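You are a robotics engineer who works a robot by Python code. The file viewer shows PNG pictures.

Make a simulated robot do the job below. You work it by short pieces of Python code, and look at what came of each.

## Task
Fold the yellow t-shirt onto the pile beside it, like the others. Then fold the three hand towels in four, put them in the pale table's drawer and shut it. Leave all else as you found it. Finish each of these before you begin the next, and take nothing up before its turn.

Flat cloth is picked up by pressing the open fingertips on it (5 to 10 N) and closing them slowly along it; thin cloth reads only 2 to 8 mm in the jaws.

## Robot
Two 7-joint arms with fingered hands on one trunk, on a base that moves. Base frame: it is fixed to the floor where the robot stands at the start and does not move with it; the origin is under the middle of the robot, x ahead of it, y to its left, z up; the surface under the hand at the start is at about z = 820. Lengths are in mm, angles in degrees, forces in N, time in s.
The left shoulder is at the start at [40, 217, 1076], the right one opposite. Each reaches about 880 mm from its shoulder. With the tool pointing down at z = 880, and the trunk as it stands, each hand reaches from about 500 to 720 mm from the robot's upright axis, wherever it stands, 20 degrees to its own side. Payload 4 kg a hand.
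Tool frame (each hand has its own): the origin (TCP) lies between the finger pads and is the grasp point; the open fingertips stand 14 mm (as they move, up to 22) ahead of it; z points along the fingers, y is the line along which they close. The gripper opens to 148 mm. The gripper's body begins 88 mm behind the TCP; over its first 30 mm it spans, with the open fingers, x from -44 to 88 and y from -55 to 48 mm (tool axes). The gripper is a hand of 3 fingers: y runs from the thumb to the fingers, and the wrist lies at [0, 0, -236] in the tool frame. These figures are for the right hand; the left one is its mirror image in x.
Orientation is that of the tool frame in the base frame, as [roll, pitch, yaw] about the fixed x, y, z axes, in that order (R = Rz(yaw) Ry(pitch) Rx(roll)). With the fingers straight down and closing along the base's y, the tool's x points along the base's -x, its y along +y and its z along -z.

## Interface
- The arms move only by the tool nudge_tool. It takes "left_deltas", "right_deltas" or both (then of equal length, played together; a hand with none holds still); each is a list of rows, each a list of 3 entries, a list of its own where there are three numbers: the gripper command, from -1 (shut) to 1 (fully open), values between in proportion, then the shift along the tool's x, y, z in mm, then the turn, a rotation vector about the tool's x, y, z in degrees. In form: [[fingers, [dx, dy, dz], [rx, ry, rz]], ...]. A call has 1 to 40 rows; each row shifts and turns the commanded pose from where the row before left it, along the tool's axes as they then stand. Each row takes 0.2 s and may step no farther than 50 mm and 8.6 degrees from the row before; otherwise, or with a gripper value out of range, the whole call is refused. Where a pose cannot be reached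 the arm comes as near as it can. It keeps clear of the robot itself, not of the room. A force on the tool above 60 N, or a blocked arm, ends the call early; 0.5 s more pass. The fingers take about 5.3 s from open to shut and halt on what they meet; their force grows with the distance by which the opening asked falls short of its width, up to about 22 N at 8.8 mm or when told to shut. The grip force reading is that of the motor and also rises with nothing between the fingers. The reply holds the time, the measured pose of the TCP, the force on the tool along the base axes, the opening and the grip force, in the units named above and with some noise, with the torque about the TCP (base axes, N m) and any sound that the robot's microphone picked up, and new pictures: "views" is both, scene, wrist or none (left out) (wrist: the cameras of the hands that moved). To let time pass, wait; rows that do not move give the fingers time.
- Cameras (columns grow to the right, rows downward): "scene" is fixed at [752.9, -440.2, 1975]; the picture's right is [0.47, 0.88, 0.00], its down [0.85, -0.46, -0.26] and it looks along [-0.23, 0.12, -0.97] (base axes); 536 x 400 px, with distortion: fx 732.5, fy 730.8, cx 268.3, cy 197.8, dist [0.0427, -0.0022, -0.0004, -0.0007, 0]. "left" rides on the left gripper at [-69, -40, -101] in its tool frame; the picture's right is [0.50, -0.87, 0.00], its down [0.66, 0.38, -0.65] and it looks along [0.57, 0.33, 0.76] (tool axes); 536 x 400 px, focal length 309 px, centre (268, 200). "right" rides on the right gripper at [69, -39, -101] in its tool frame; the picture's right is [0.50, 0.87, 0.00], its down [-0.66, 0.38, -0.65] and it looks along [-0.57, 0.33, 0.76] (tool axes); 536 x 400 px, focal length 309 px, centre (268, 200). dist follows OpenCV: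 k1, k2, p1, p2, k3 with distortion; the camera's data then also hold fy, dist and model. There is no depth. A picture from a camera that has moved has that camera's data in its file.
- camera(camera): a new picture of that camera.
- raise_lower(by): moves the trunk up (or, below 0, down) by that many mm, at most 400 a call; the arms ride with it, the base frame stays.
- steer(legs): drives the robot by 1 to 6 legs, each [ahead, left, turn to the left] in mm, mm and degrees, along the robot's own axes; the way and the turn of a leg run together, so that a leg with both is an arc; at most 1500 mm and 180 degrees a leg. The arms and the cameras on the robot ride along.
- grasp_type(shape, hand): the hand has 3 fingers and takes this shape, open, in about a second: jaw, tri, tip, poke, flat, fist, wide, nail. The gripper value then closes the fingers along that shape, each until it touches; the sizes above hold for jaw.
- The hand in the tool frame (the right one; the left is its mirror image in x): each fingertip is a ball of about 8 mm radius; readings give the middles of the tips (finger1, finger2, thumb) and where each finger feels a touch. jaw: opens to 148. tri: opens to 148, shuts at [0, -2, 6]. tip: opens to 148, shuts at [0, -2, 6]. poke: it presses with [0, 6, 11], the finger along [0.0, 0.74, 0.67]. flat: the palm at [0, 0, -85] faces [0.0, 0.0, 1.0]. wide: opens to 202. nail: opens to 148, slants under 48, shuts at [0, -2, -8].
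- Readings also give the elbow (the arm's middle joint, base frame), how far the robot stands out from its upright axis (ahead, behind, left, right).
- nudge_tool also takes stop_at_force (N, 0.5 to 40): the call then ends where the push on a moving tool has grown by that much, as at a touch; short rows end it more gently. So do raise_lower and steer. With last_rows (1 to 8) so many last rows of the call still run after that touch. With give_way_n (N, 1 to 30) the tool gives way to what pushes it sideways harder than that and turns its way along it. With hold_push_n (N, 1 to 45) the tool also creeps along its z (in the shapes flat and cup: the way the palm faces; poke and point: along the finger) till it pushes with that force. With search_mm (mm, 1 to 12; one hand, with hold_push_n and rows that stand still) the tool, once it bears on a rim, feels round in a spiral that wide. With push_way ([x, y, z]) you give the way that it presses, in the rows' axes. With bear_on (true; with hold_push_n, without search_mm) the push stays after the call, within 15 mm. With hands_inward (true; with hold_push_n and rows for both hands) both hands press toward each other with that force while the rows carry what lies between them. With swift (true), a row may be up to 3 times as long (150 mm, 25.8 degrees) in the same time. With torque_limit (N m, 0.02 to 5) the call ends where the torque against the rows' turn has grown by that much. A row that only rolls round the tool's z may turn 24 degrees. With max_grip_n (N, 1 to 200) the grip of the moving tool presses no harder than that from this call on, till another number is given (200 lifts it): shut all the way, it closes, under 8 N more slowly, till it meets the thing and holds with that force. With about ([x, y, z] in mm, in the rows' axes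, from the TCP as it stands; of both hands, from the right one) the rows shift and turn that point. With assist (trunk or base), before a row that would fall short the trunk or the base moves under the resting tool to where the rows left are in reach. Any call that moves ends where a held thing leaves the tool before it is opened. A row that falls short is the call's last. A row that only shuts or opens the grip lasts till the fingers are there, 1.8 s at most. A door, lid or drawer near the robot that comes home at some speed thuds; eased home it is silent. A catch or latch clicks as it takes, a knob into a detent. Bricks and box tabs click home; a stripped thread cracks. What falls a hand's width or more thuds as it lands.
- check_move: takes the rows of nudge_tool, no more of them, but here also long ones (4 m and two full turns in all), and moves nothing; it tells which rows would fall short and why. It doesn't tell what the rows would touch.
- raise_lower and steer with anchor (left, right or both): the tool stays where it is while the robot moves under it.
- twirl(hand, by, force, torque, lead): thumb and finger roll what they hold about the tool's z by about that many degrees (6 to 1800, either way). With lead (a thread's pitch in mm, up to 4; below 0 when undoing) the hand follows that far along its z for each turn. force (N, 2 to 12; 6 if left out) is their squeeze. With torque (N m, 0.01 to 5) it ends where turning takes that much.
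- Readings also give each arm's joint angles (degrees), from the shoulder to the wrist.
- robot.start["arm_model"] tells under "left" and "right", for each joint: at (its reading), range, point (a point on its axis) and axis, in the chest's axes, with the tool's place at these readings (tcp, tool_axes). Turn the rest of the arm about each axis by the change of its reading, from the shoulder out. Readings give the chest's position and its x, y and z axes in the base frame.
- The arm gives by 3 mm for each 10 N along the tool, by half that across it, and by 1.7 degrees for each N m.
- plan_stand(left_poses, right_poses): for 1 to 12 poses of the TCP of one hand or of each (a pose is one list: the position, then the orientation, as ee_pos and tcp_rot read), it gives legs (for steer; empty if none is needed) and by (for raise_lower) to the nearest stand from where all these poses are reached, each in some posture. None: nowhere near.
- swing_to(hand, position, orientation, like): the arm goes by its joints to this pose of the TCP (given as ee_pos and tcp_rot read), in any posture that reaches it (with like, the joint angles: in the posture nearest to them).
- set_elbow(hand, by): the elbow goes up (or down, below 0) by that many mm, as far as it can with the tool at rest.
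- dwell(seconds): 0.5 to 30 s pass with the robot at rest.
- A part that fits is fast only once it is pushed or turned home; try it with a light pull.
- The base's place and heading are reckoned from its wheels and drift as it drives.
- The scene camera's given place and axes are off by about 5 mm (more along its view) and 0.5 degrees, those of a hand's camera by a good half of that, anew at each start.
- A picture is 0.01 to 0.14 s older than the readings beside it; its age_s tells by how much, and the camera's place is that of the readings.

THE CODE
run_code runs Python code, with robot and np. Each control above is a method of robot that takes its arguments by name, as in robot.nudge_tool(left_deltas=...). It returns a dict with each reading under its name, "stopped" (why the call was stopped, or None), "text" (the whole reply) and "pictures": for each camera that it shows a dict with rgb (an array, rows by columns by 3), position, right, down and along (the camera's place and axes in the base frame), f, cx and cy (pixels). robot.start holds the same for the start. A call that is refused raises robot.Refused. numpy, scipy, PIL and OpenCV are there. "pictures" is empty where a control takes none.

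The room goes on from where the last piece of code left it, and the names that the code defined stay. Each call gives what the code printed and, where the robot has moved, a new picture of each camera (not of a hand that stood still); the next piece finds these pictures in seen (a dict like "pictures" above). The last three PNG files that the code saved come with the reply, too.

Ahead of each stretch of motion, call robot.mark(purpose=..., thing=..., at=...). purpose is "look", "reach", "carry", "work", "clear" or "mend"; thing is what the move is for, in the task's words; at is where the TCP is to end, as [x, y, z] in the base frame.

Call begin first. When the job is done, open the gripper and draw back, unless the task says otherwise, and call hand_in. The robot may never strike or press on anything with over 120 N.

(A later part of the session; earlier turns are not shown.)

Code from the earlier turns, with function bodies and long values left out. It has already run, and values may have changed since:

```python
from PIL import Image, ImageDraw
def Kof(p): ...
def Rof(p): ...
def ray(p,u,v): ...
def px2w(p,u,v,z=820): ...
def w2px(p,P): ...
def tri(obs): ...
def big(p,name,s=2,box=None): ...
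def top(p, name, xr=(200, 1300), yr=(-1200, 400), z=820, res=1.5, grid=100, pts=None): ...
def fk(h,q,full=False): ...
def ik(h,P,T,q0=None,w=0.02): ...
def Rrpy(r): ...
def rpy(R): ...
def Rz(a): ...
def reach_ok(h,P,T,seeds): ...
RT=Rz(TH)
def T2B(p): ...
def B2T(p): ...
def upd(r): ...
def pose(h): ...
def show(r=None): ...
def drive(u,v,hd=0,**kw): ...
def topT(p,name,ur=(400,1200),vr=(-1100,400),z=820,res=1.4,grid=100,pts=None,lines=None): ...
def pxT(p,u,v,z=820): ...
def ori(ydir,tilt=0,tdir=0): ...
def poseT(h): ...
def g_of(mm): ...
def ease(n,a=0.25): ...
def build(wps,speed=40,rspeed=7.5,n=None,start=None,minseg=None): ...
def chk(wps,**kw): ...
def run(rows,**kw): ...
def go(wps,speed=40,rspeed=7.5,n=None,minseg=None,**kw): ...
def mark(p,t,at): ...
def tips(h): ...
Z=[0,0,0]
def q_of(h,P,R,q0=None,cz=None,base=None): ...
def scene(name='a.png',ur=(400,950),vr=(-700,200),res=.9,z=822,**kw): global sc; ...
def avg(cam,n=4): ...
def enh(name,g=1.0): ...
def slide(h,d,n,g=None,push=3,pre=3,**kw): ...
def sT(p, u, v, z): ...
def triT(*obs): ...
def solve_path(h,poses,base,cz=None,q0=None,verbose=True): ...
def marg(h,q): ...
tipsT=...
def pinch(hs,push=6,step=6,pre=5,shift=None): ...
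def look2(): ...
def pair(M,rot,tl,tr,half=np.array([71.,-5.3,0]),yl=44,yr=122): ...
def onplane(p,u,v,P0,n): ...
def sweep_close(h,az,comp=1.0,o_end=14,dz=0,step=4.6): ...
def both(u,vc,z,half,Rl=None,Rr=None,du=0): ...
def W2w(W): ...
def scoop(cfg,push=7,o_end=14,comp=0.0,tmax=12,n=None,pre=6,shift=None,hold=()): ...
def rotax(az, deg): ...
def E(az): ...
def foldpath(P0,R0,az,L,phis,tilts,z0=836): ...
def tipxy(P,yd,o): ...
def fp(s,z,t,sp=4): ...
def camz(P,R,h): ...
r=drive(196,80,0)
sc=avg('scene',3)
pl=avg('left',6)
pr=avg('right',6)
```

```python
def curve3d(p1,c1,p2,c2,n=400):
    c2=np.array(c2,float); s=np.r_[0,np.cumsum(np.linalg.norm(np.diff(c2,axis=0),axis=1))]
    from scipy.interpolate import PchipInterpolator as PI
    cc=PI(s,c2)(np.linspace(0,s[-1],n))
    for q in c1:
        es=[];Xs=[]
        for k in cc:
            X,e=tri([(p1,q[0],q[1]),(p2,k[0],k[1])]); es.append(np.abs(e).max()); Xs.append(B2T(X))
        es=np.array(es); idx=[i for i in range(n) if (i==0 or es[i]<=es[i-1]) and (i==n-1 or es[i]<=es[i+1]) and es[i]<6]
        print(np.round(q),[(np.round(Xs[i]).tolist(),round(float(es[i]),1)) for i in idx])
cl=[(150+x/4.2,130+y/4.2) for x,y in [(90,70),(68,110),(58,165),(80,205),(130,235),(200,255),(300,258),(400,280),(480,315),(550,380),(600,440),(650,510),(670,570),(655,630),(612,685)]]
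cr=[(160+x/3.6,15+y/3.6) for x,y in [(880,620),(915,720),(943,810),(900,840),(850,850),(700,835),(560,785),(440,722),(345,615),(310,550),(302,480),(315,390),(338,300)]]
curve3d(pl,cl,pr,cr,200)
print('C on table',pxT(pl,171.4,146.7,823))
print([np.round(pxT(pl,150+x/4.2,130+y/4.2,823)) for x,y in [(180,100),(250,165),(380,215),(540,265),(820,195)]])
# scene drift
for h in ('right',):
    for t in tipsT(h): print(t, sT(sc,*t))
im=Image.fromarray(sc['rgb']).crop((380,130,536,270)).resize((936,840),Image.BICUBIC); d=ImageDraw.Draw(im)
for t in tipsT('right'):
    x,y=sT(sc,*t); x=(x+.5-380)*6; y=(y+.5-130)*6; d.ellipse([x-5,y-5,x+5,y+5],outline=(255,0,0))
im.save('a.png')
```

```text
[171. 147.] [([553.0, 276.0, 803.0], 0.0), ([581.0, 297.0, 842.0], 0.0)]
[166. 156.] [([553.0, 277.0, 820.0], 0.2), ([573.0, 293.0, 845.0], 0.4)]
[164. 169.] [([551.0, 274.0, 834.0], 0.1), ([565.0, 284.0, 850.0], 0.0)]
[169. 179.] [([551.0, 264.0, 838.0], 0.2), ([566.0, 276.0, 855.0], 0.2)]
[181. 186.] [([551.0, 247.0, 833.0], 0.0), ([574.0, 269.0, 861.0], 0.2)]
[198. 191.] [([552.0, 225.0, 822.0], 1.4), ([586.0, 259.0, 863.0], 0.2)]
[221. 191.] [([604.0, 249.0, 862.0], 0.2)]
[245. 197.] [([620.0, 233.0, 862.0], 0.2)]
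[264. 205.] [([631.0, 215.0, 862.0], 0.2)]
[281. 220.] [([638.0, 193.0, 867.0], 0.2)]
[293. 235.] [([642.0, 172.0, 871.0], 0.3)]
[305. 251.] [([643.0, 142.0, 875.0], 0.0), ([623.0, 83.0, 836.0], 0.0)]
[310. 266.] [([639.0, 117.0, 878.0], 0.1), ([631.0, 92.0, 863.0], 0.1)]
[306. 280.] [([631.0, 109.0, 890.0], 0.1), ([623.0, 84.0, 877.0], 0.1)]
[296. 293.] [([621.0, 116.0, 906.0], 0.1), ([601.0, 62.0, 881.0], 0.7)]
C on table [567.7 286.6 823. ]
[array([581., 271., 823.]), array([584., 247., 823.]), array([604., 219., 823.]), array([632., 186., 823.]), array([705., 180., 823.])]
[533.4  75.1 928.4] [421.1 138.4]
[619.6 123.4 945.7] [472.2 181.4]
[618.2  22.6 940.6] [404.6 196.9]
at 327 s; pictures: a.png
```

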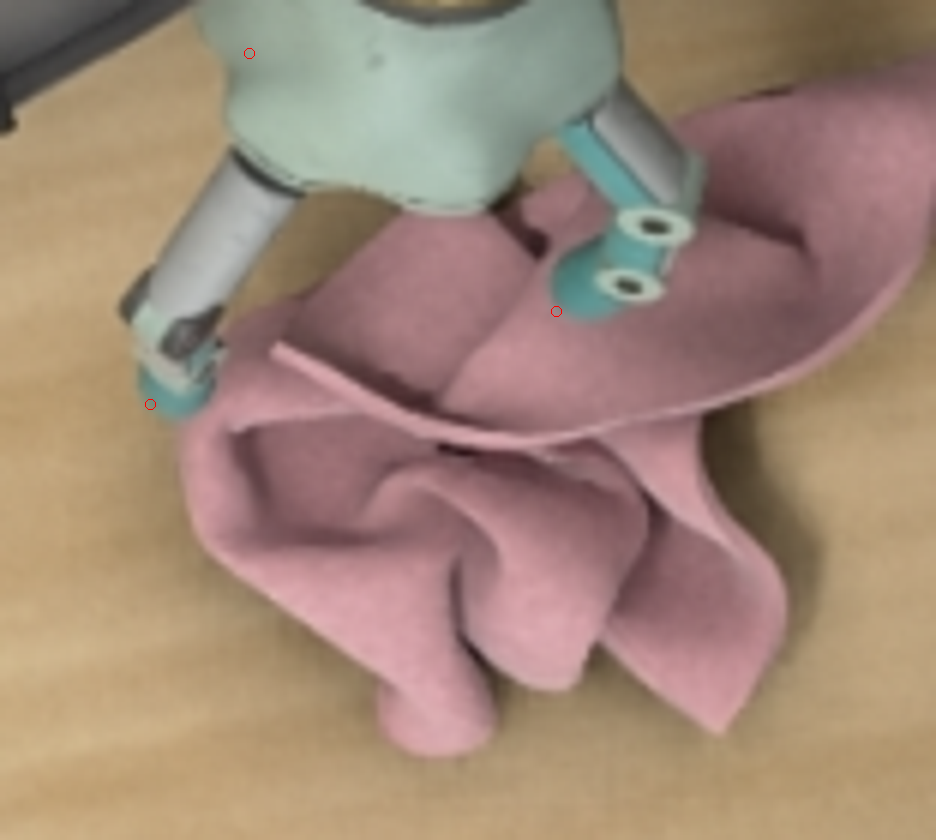

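```python
DR=np.array([-3.5,8.5,0.])
def scn(n=3):
    p=avg('scene',n); p['position']=(np.array(p['position'],float)-RT@DR); return p
w={'left':[((620,325,935),ori(192,15,262),g_of(50)),((572,305,895),ori(200,28,270),g_of(44))],
   'right':[((600,72,932),ori(103,5,10),g_of(44)),((608,74,915),ori(90,0,0),g_of(42))]}
if chk(w,speed=14,rspeed=4):
    mark('reach','pink hand towel',(608,76,876))
    r=go(w,speed=14,rspeed=4); show(r)
    pl2=avg('left',4); pr2=avg('right',4)
    big(pr2,'b.png',1.8);big(pl2,'c.png',1.8)
```

```text
13 rows: every row is in reach
t 330.0 robot uv [200.6  69. ] hd -0.6 chest z 1155.3
left uvz [572.2 304.  895.5] ydir -162.1 z [0.0, -0.47, -0.88] open 43.0 gf 0.0 F [ 0.1  0.7 -0.9] q [68, 71, -74, 126, -105, 80, 48]
right uvz [608.2  72.5 915.4] ydir 90.0 z [-0.0, 0.0, -1.0] open 42.3 gf 0.2 F [ 0.2 -0.1  0.8] q [86, 14, -85, 110, -132, 116, 146]
at 330 s; pictures: scene, right, left, b.png, c.png
```

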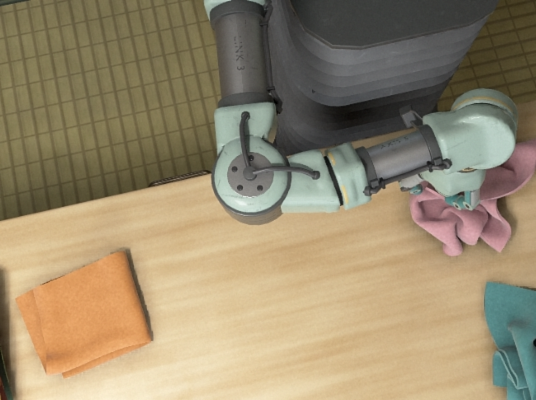

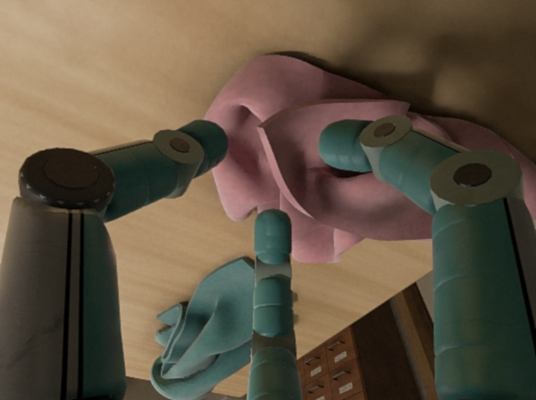

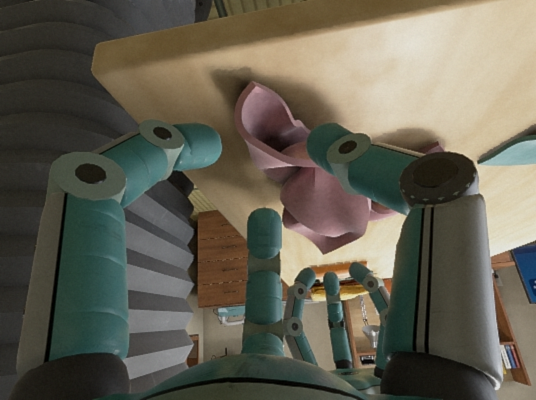

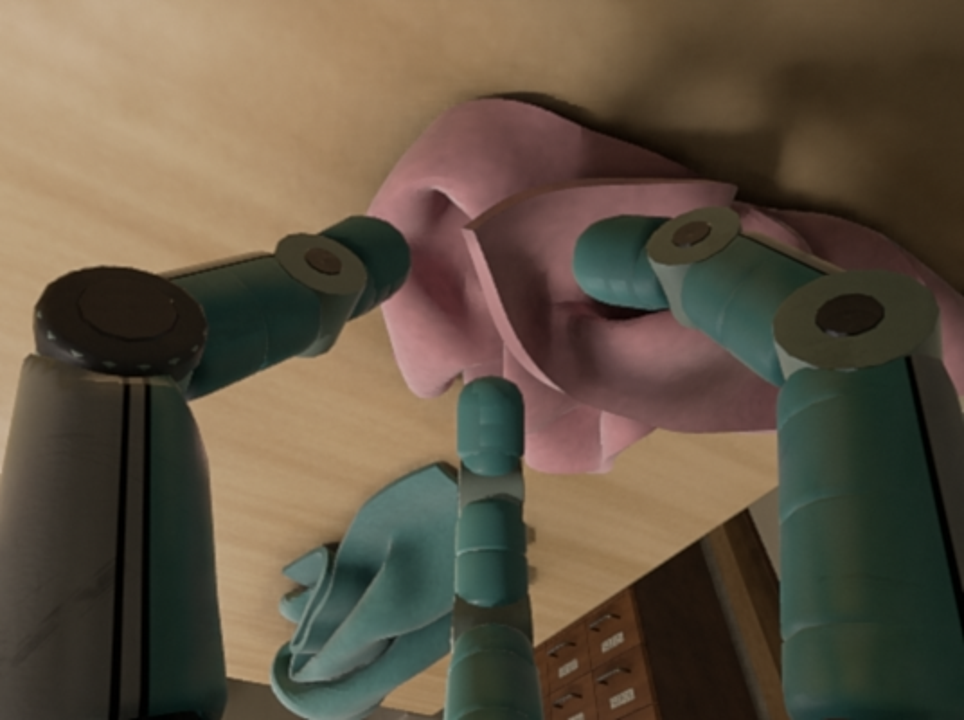

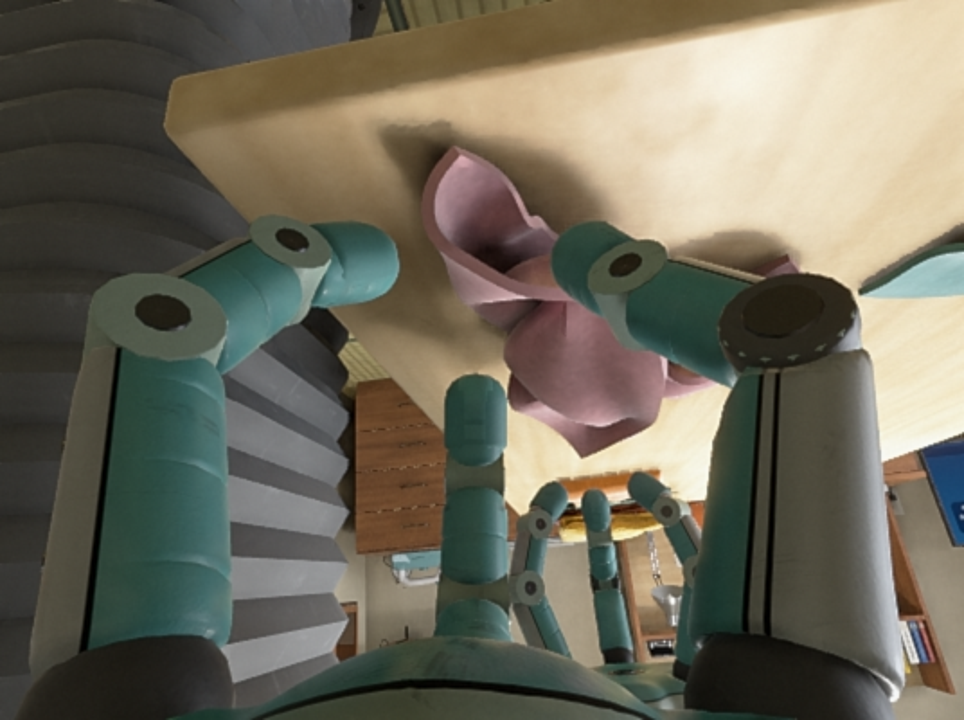

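```python
print('B',triT((pr2,260,127),(pl2,324,254)),triT((pr2,260,127),(pr,254,98),(pl,297,292),(pl2,324,254)))
print('C',triT((pl2,252,82),(pl,171.4,146.7)))
c2=[(x/1.8,y/1.8) for x,y in [(453,148),(435,180),(427,210),(435,238),(455,258),(490,278),(530,292),(560,297)]]
curve3d(pl,cl[:7],pl2,c2,120)
print('lower edge')
c1=[(150+x/4.2,130+y/4.2) for x,y in [(130,78),(180,100),(215,125),(250,165),(300,175)]]
c2=[(x/1.8,y/1.8) for x,y in [(453,148),(480,162),(505,182),(520,205),(535,222),(552,232)]]
curve3d(pl,c1,pl2,c2,120)
big(pl2,'c.png',5,(190,50,350,200))
```

```text
B (array([601.5,  63.6, 882.1]), np.float64(0.8)) (array([601.9,  63.1, 880.7]), np.float64(2.0))
C (array([566.9, 285.8, 823. ]), np.float64(1.5))
[171. 147.] [([567.0, 286.0, 823.0], 1.6)]
[166. 156.] [([561.0, 284.0, 830.0], 0.3)]
[164. 169.] [([555.0, 277.0, 839.0], 0.1)]
[169. 179.] [([556.0, 268.0, 844.0], 0.1), ([591.0, 297.0, 886.0], 1.0)]
[181. 186.] [([558.0, 254.0, 841.0], 0.0), ([587.0, 280.0, 876.0], 0.0)]
[198. 191.] [([550.0, 221.0, 817.0], 0.1), ([590.0, 263.0, 868.0], 0.1)]
[221. 191.] [([530.0, 153.0, 754.0], 0.1), ([595.0, 238.0, 854.0], 3.7)]
lower edge
[181. 149.] [([565.0, 273.0, 811.0], 1.7)]
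[193. 154.] [([569.0, 260.0, 805.0], 0.0)]
[201. 160.] [([580.0, 258.0, 818.0], 0.0)]
[210. 169.] [([586.0, 249.0, 826.0], 0.0)]
[221. 172.] [([585.0, 230.0, 810.0], 0.0)]
at 330 s; pictures: c.png
```

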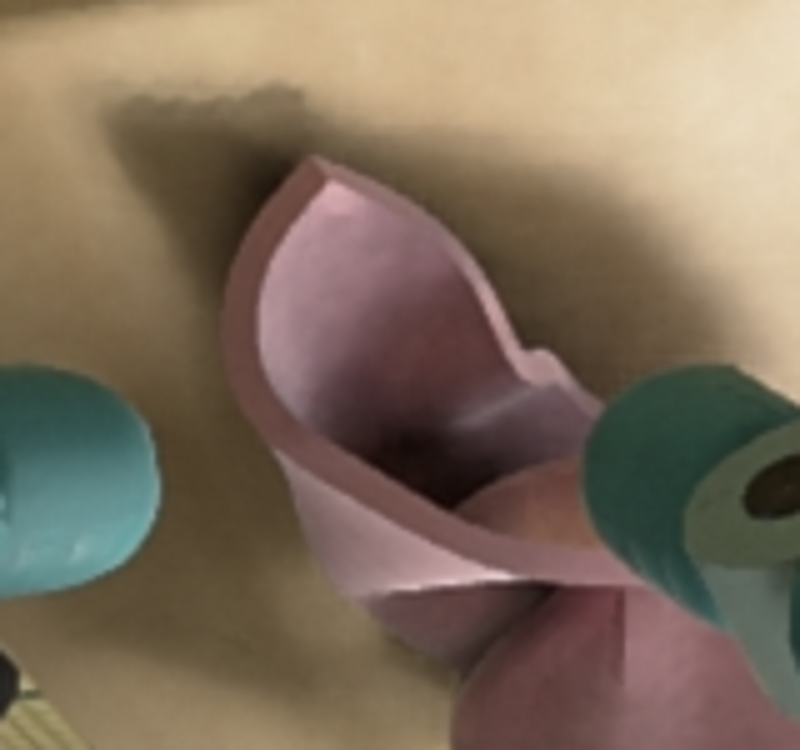

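```python
w={'left':[((558,300,864),ori(184,28,270),g_of(40)),((556,274,848),ori(180,28,270),g_of(40))],
   'right':[((614,76,900),ori(78,0,0),g_of(42)),((615,77,876),ori(76,0,0),g_of(42))]}
if chk(w,speed=9,rspeed=4):
    r=go(w,speed=9,rspeed=4); show(r)
    look2()
```

```text
9 rows: every row is in reach
t 332.6 robot uv [200.6  69. ] hd -0.6 chest z 1155.3
left uvz [555.7 273.9 847.5] ydir -179.7 z [-0.0, -0.47, -0.88] open 40.5 gf 0.0 F [-0.   0.8 -0.8] q [63, 67, -78, 129, -112, 73, 37]
right uvz [614.9  76.7 875.6] ydir 76.1 z [0.01, -0.0, -1.0] open 42.3 gf 0.1 F [0.1 0.4 1.4] q [80, 14, -86, 108, -138, 116, 159]
at 333 s; pictures: scene, right, left, b.png, c.png
```

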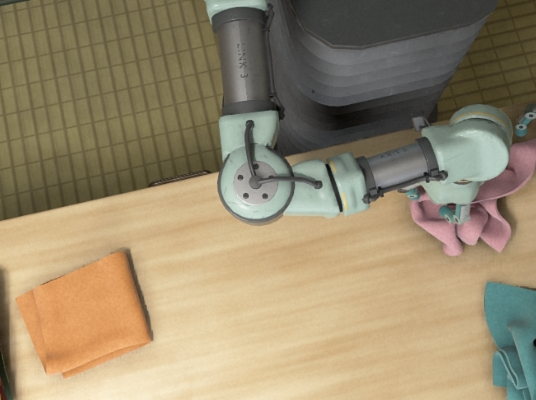

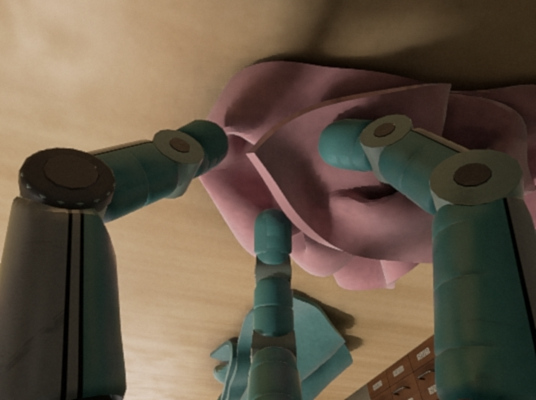

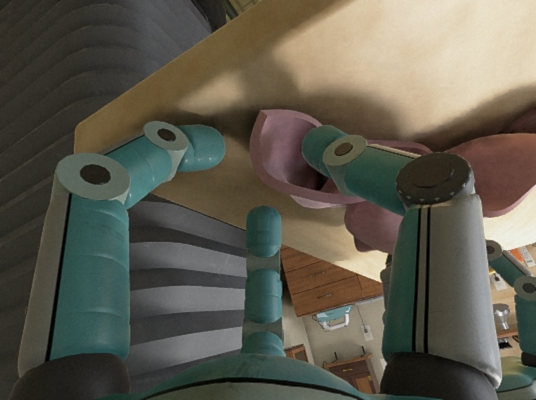

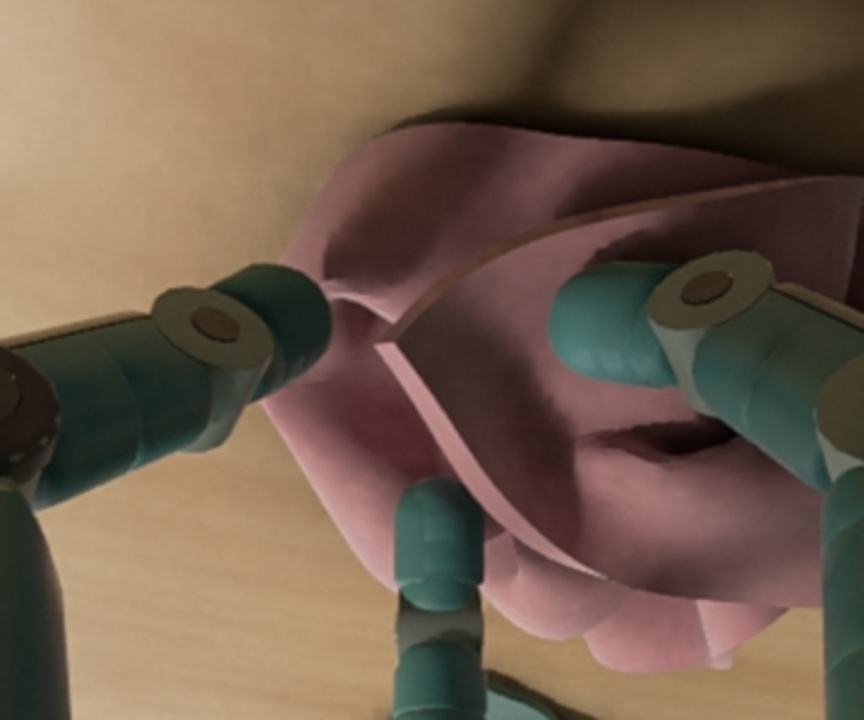

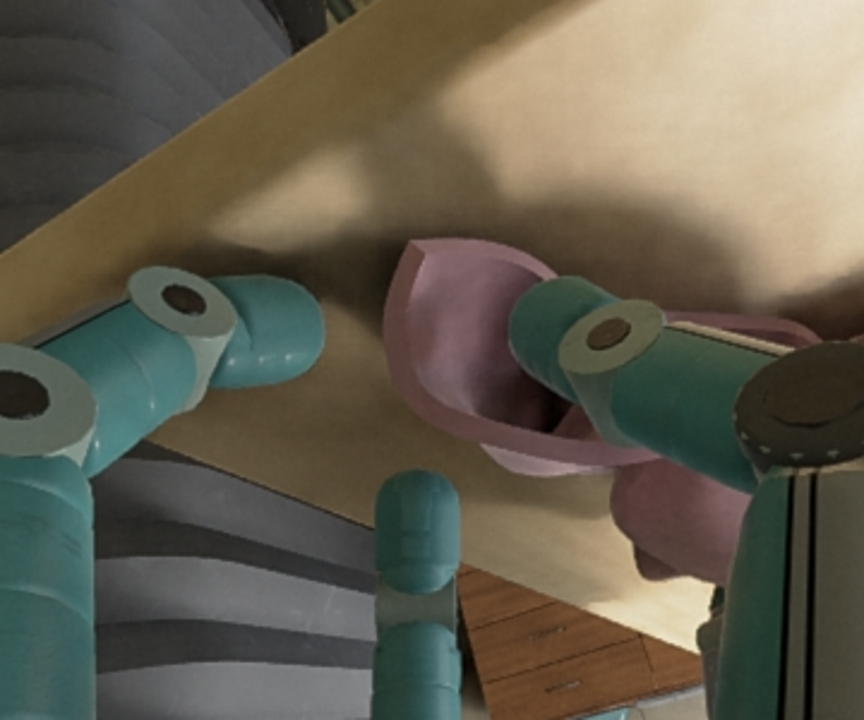

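```python
pl3=avg('left',3)
c3=[(90+x/2.4,10+y/2.4) for x,y in [(415,243),(400,290),(397,350),(410,395),(450,420),(520,442),(600,455),(650,455)]]
c2=[(x/1.8,y/1.8) for x,y in [(453,148),(435,180),(427,210),(435,238),(455,258),(490,278),(530,292),(560,297)]]
curve3d(pl3,c3,pl2,c2,100)
print(); curve3d(pl3,c3,pl,cl[:8],100)
print(tipsT('left'))
```

```text
[263. 111.] [([566.0, 284.0, 821.0], 0.8)]
[257. 131.] [([565.0, 294.0, 837.0], 0.1)]
[255. 156.] [([558.0, 285.0, 840.0], 0.1)]
[261. 175.] [([556.0, 280.0, 846.0], 0.3)]
[278. 185.] [([557.0, 265.0, 845.0], 0.2)]
[307. 194.] [([566.0, 257.0, 851.0], 0.0)]
[340. 200.] [([579.0, 254.0, 858.0], 0.1)]
[361. 200.] [([587.0, 253.0, 861.0], 0.4)]

[263. 111.] [([566.0, 286.0, 823.0], 0.0)]
[257. 131.] [([561.0, 283.0, 828.0], 0.5), ([444.0, -49.0, 568.0], 0.2)]
[255. 156.] [([555.0, 278.0, 835.0], 0.2), ([516.0, 175.0, 766.0], 0.1)]
[261. 175.] [([551.0, 267.0, 838.0], 0.1), ([541.0, 241.0, 823.0], 0.1)]
[278. 185.] [([558.0, 267.0, 846.0], 0.4)]
[307. 194.] [([573.0, 284.0, 863.0], 0.0), ([569.0, 267.0, 855.0], 0.0)]
[340. 200.] [([585.0, 299.0, 875.0], 0.4), ([580.0, 262.0, 861.0], 0.2)]
[361. 200.] [([590.0, 304.0, 879.0], 0.5), ([587.0, 259.0, 864.0], 0.3)]
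[[542.  291.6 830.2]
 [541.5 249.7 855.1]
 [583.7 271.  841.8]]
at 333 s; pictures: none, as the robot has not moved
```

```python
Pl,Rl=poseT('left'); Pr,Rr=poseT('right')
dl=[(0,-4,0),(0,-4,-.5),(0,-1.5,-1.3),(0,0,-1.4),(0,0,-1.4),(0,0,-1),(0,0,0),(0,0,0),(0,0,0)]
gs=[g_of(x) for x in (38,34,29,24,19,14)]+[-1]*3
rows={'left':[[g,(Rl.T@np.array(d,float)).tolist(),Z] for g,d in zip(gs,dl)],'right':[[g,[0,0,.3 if i<6 else 0],Z] for i,g in enumerate(gs)]}
r=run(rows); show(r); look2()
```

```text
t 334.6 robot uv [200.6  69. ] hd -0.6 chest z 1155.3
left uvz [555.7 264.3 841.6] ydir -179.7 z [-0.0, -0.47, -0.88] open 15.9 gf 22.6 F [ 0.4  0.3 -0.3] q [62, 66, -78, 129, -114, 73, 39]
right uvz [615.1  77.1 874.1] ydir 76.1 z [0.01, -0.0, -1.0] open 19.8 gf 21.9 F [0.  0.3 1. ] q [80, 13, -86, 108, -138, 116, 159]
at 335 s; pictures: scene, right, left, b.png, c.png
```

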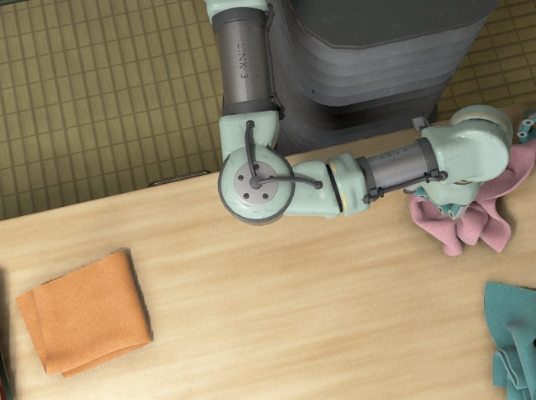

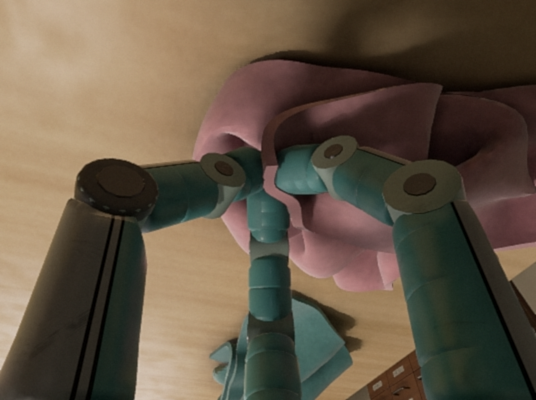

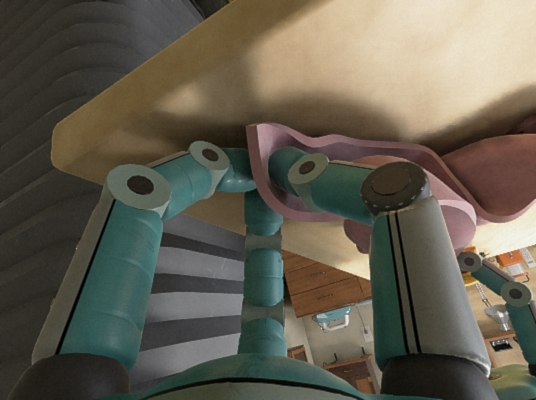

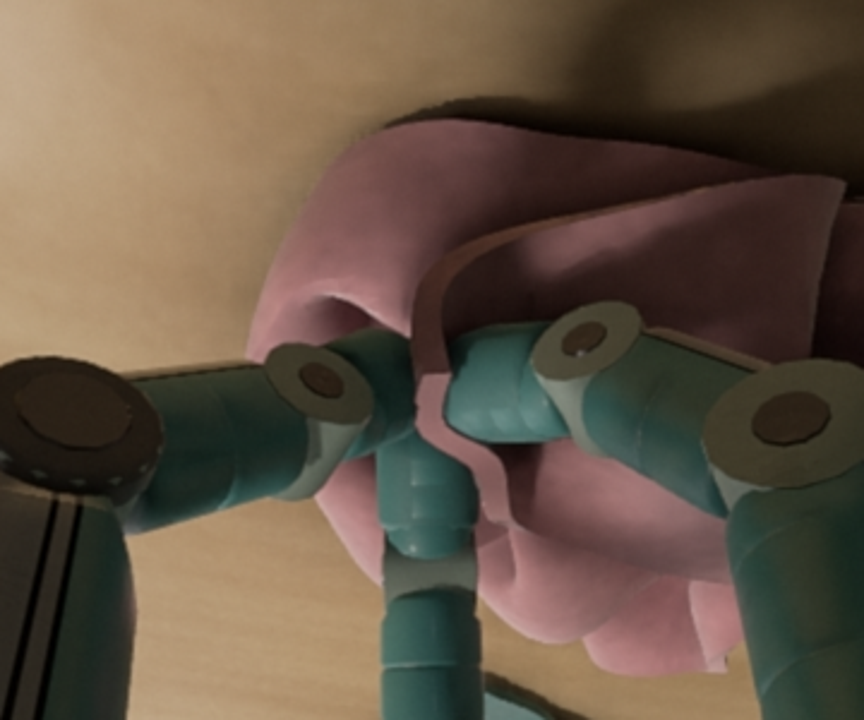

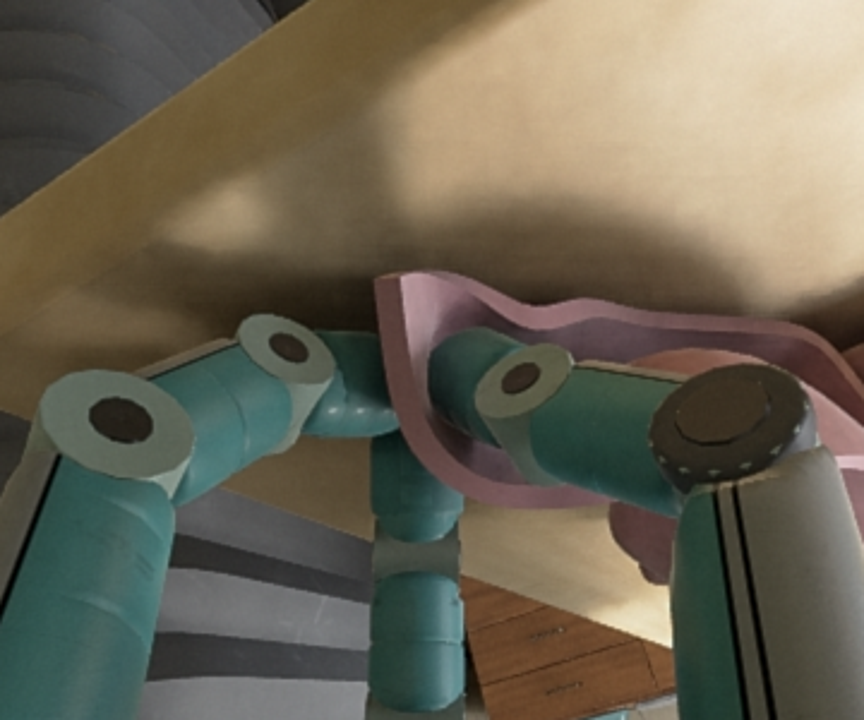

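```python
w={'left':[((560,258,885),ori(180,22,270),None),((575,240,990),ori(180,8,270),None),((595,195,1190),ori(180,5,90),None)],
   'right':[((613,70,905),ori(82,0,0),None),((603,22,1000),ori(105,0,0),None),((595,-40,1190),ori(121,5,90),None)]}
if chk(w,speed=26):
    mark('carry','pink hand towel',(595,-40,1190))
    r=go(w,speed=26); show(r)
    pl=avg('left',2); pr=avg('right',2)
    big(pr,'b.png',1.6);big(pl,'c.png',1.6)
```

```text
17 rows: every row is in reach
t 339.5 robot uv [200.6  69. ] hd -0.6 chest z 1155.2
left uvz [ 593.4  195.8 1190.6] ydir 180.0 z [0.0, 0.09, -1.0] open 15.6 gf 21.9 F [-0.6 -0.1 -0.7] q [125, 28, -86, 103, -108, 137, 27]
right uvz [ 596.   -40.  1189.6] ydir 120.9 z [-0.0, 0.09, -1.0] open 19.1 gf 21.5 F [-0.2 -0.4 -0.7] q [119, 31, -78, 103, -104, 131, 92]
at 341 s; pictures: scene, right, left, b.png, c.png
```

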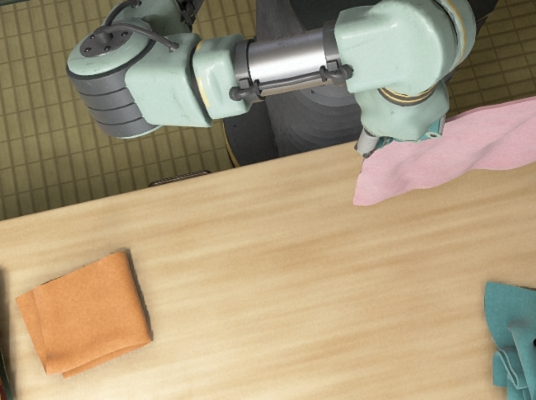

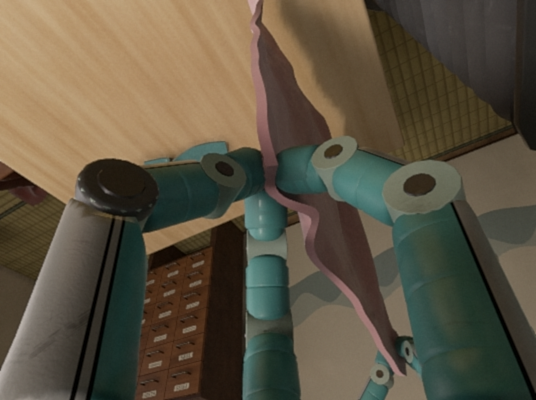

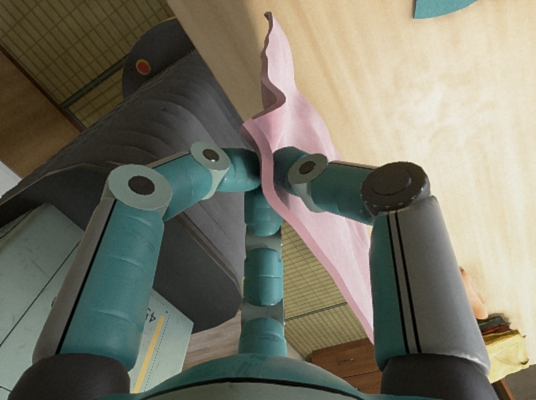

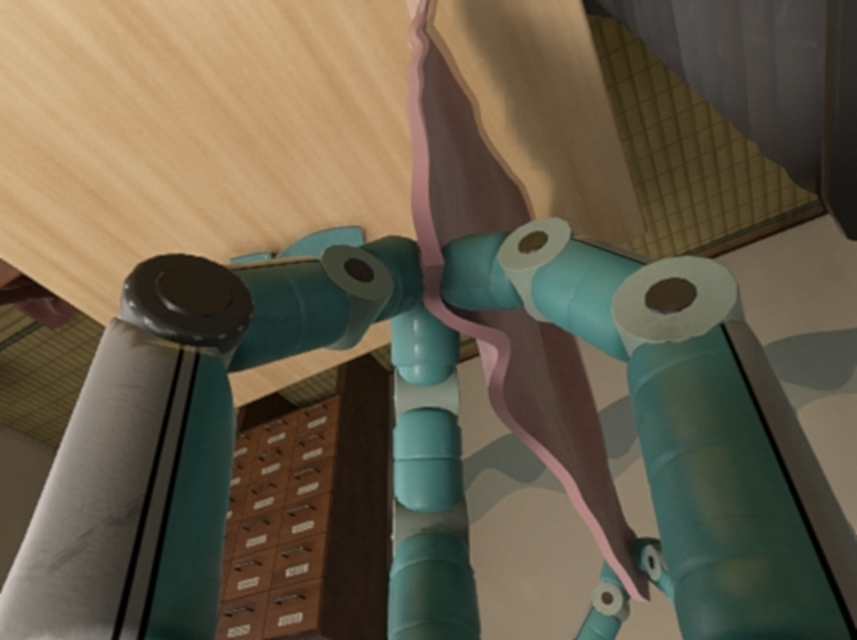

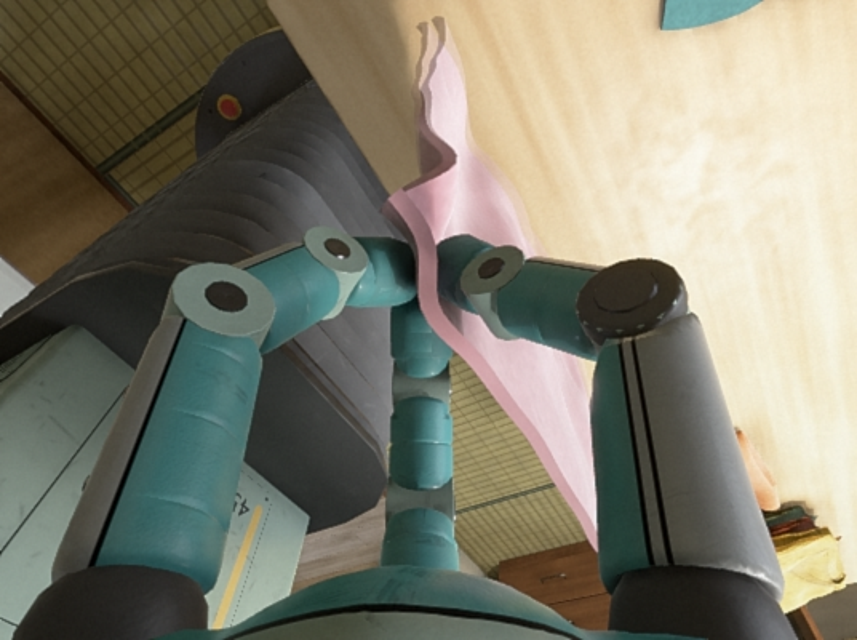

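```python
mark('carry','pink hand towel',(585,-310,1190))
r=drive(190,-200,0); show(r)
sc=scn(3); pl=avg('left',2); pr=avg('right',2)
big(sc,'a.png',2); big(pr,'b.png',1.6);big(pl,'c.png',1.6)
```

```text
t 343.7 robot uv [ 190.1 -189.8] hd 0.8 chest z 1155.2
left uvz [ 584.3  -58.  1190.2] ydir -179.4 z [0.0, 0.09, -1.0] open 15.6 gf 21.6 F [-0.2 -0.1  0.1] q [125, 28, -86, 103, -108, 137, 27]
right uvz [ 589.4 -293.3 1189.9] ydir 121.6 z [-0.0, 0.09, -1.0] open 19.1 gf 21.8 F [-0.5 -0.4  0.1] q [119, 31, -78, 103, -105, 131, 92]
at 346 s; pictures: scene, right, left, a.png, b.png, c.png
```

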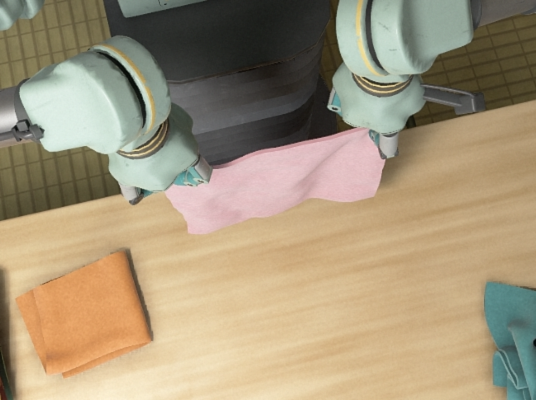

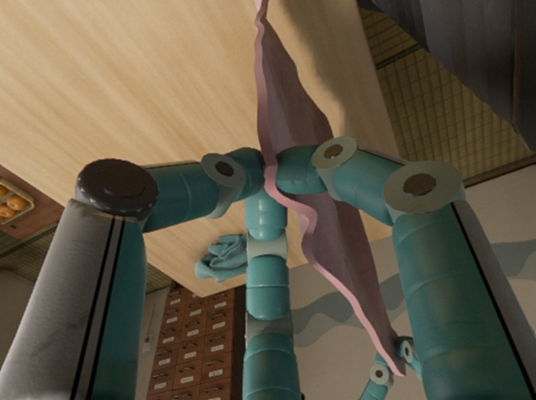

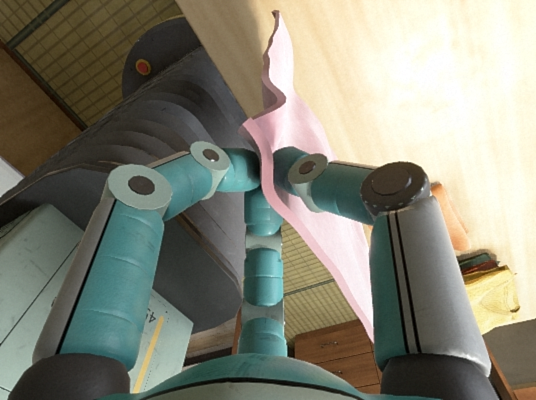

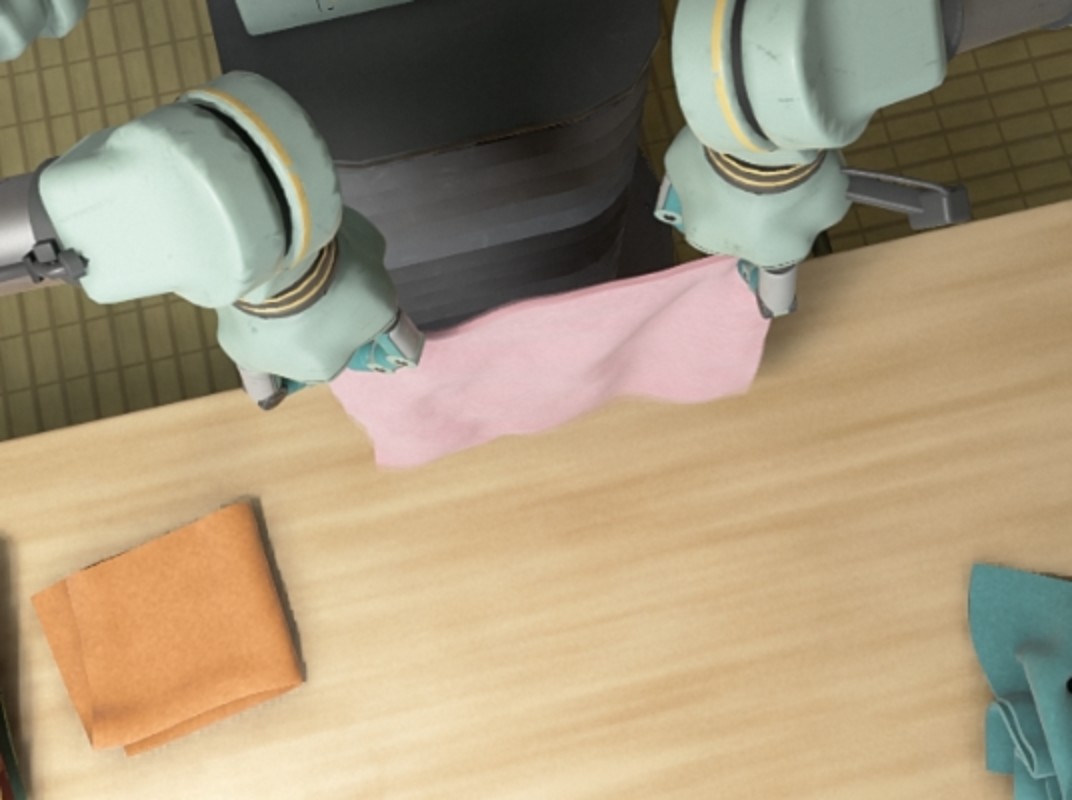

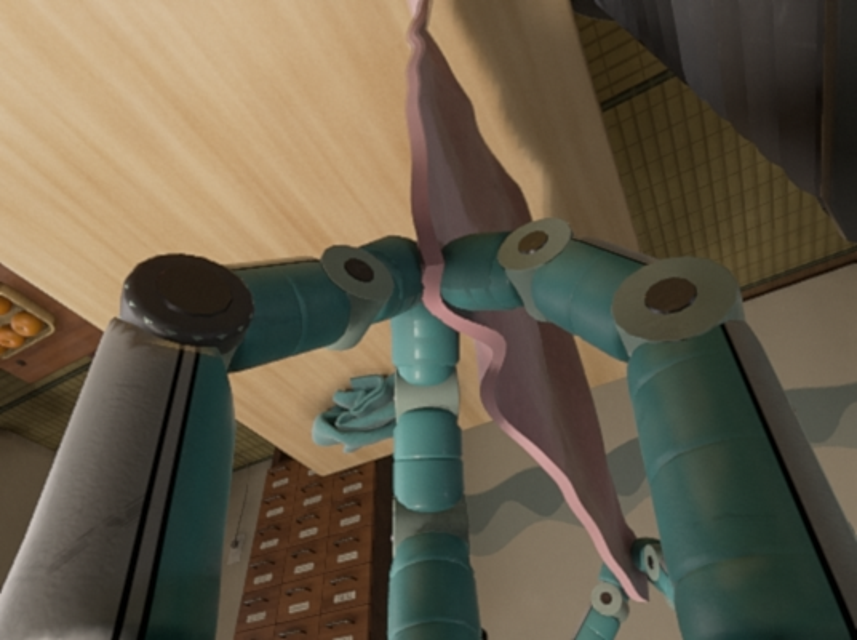

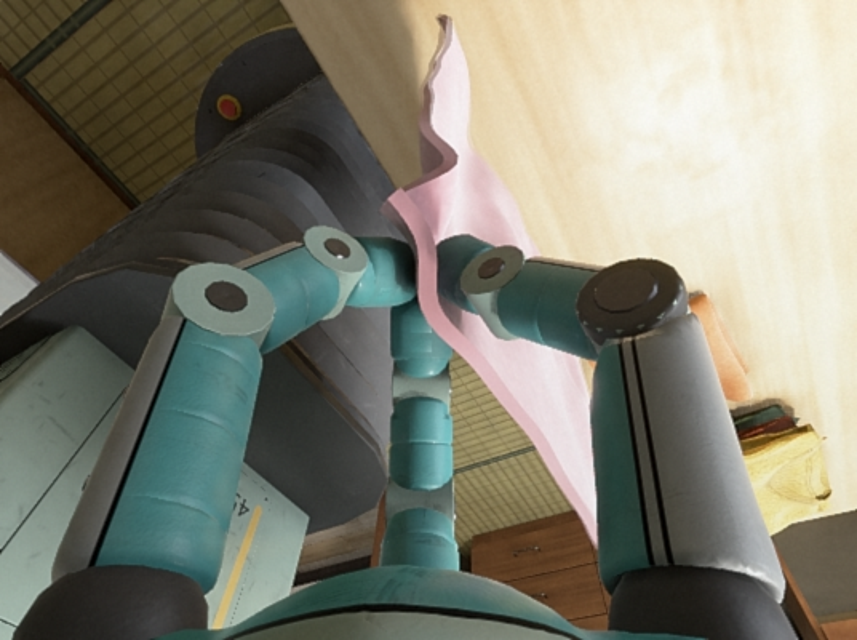

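```python
LL=triT((sc,374,196.5),(pl,276,11)); print('LL',LL)
print('held left corner',triT((pl,243,124),(pr,403,374)))
def ray_at_u(p,x,y,u):
    A=pxT(p,x,y,800);B=pxT(p,x,y,1200); t=(u-A[0])/(B[0]-A[0]); return A+t*(B-A)
for u in (580,590,600): print(u,ray_at_u(sc,188.5,231,u),ray_at_u(sc,374,196.5,u))
print([np.round(ray_at_u(sc,x/2,y/2,588)) for x,y in [(430,333),(560,292),(640,274),(735,256)]])
print('left corner from left cam', [np.round(pxT(pl,243,124,z)) for z in (1160,1170,1180)])
print('from right cam', [np.round(pxT(pr,403,374,z)) for z in (1160,1170,1180)])
```

```text
LL (array([602. , -23.7, 909.4]), np.float64(2.1))
held left corner (array([ 591.1,  -28.1, 1201.2]), np.float64(4.1))
580 [ 580.  -307.8  861.2] [580.   -0.6 802.9]
590 [ 590.  -305.3  903.5] [590.   -9.8 847.4]
600 [ 600.  -302.9  945.8] [600.  -19.  891.9]
[array([ 588., -245., 1177.]), array([ 588., -169., 1198.]), array([ 588., -123., 1198.]), array([ 588.,  -67., 1192.])]
left corner from left cam [array([ 580.,  -41., 1160.]), array([ 583.,  -38., 1170.]), array([ 586.,  -35., 1180.])]
from right cam [array([ 609.,  144., 1160.]), array([ 604.,  103., 1170.]), array([ 599.,   61., 1180.])]
at 346 s; pictures: none, as the robot has not moved
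```

```python
def pk(u,z,t,half=124,vc=-205): 
    return ((u,vc+half,z),rotax(0,t)@ori(180,5,90),None),((u,vc-half,z),rotax(0,t)@ori(121,5,90),None)
P_=[pk(545,1160,0,121,-190),pk(520,1120,0),pk(548,1094,-3),pk(602,1064,-6),pk(647,1038,-8),pk(714,984,-8),pk(760,942,-8)]
w={'left':[p[0] for p in P_],'right':[p[1] for p in P_]}
if chk(w,speed=18):
    mark('work','pink hand towel',(760,-329,942))
    r=go(w,speed=18); show(r)
    sc=scn(3); topT(sc,'a.png',ur=(450,900),vr=(-450,50),res=.6,z=823,grid=50); enh('a.png')
    pl=avg('left',2); pr=avg('right',2); big(pr,'b.png',1.6);big(pl,'c.png',1.6)
```

```text
28 rows: every row is in reach
t 351.8 robot uv [ 190.1 -189.7] hd 0.8 chest z 1155.2
left uvz [759.9 -82.6 941.9] ydir -179.9 z [-0.14, 0.09, -0.99] open 15.4 gf 22.4 F [ 0.  -2.8  0.3] q [97, 14, -100, 67, -116, 115, 12]
right uvz [ 760.  -329.5  941.2] ydir 120.4 z [-0.14, 0.08, -0.99] open 15.4 gf 21.6 F [-0.1  3.2  0.4] q [94, 26, -93, 72, -114, 112, 70]
at 352 s; pictures: scene, right, left, a.png, b.png, c.png
```

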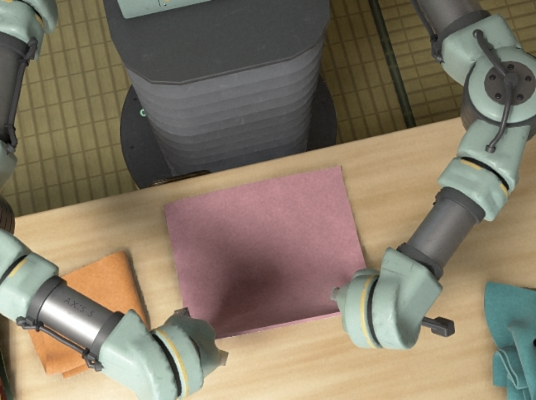

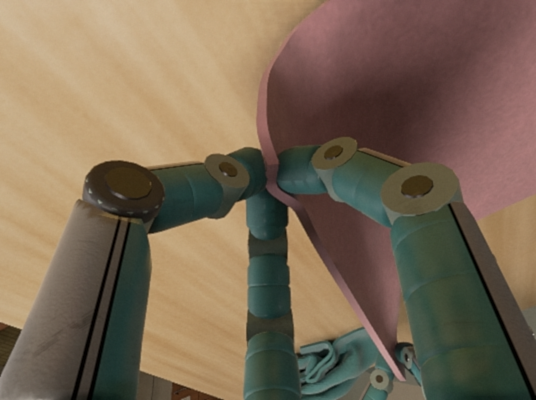

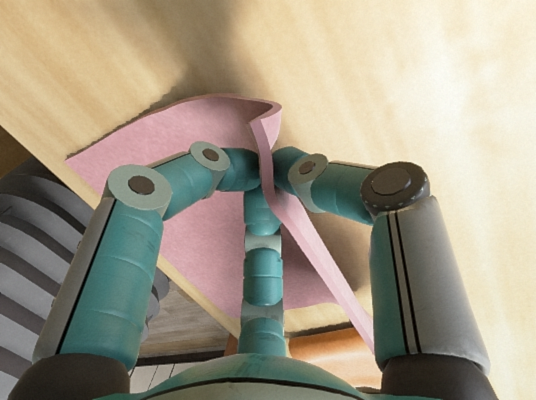

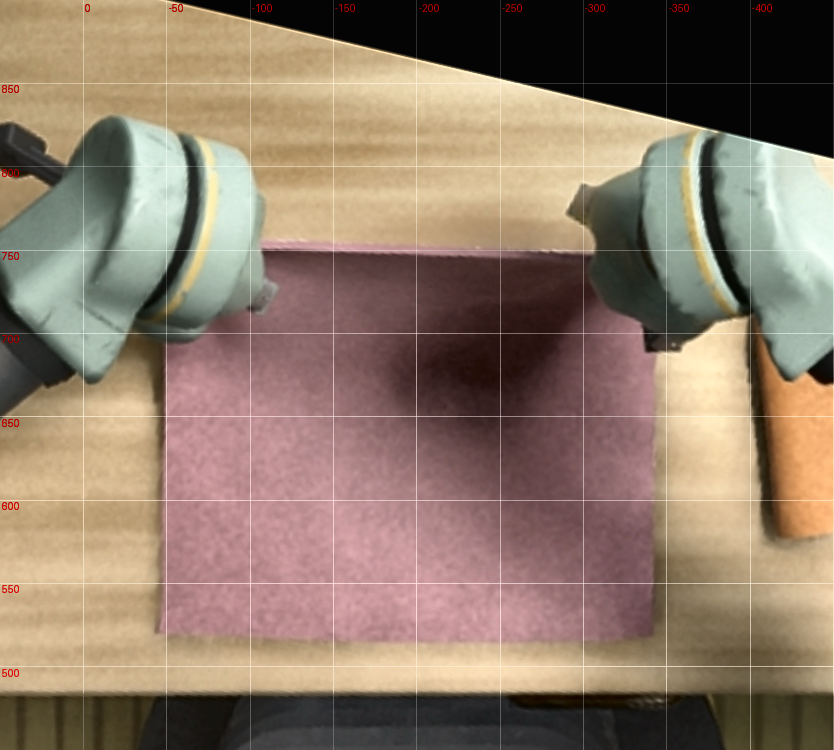

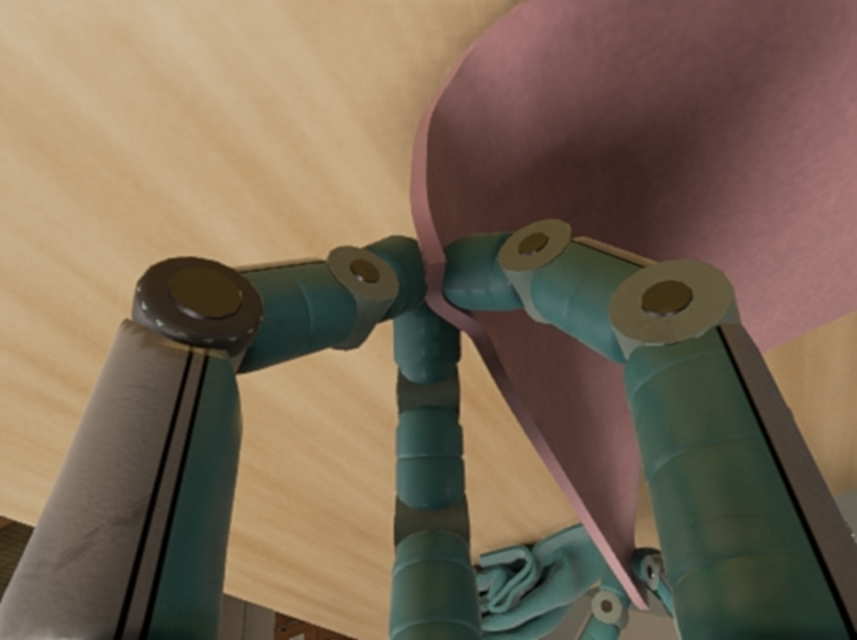

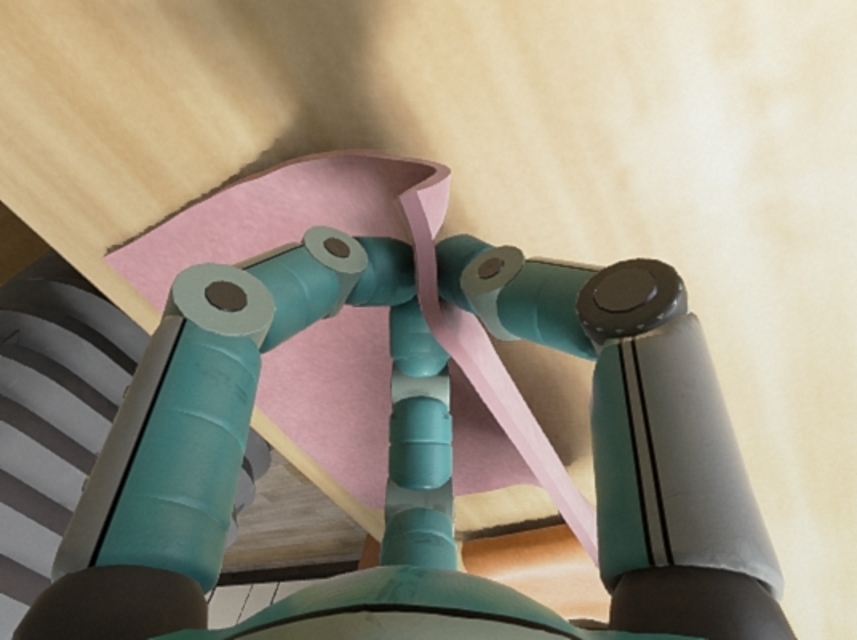

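```python
P_=[pk(800,936,-8,121.5,-205)]
w={'left':[p[0] for p in P_],'right':[p[1] for p in P_]}
P2=[pk(770,946,-4,121.5),pk(715,950,4,121.5),pk(655,938,12,121.5)]
w={'left':w['left']+[p[0] for p in P2],'right':w['right']+[p[1] for p in P2]}
if chk(w,speed=14):
    r=go(w,speed=14); show(r)
    sc=scn(3); topT(sc,'a.png',ur=(450,900),vr=(-450,50),res=.6,z=823,grid=50); enh('a.png')
    pl=avg('left',2); pr=avg('right',2); big(pr,'b.png',1.6);big(pl,'c.png',1.6)
```

```text
17 rows: every row is in reach
t 355.9 robot uv [ 190.1 -189.7] hd 0.8 chest z 1155.7
left uvz [654.4 -82.3 938.2] ydir 179.7 z [0.21, 0.08, -0.97] open 15.4 gf 22.0 F [-0.4 -1.6  0.2] q [95, 28, -94, 117, -135, 111, 53]
right uvz [ 655.4 -326.8  938.2] ydir 121.2 z [0.21, 0.09, -0.97] open 15.4 gf 22.1 F [ 1.   0.9 -0.2] q [90, 41, -87, 122, -132, 103, 108]
at 356 s; pictures: scene, right, left, a.png, b.png, c.png
```

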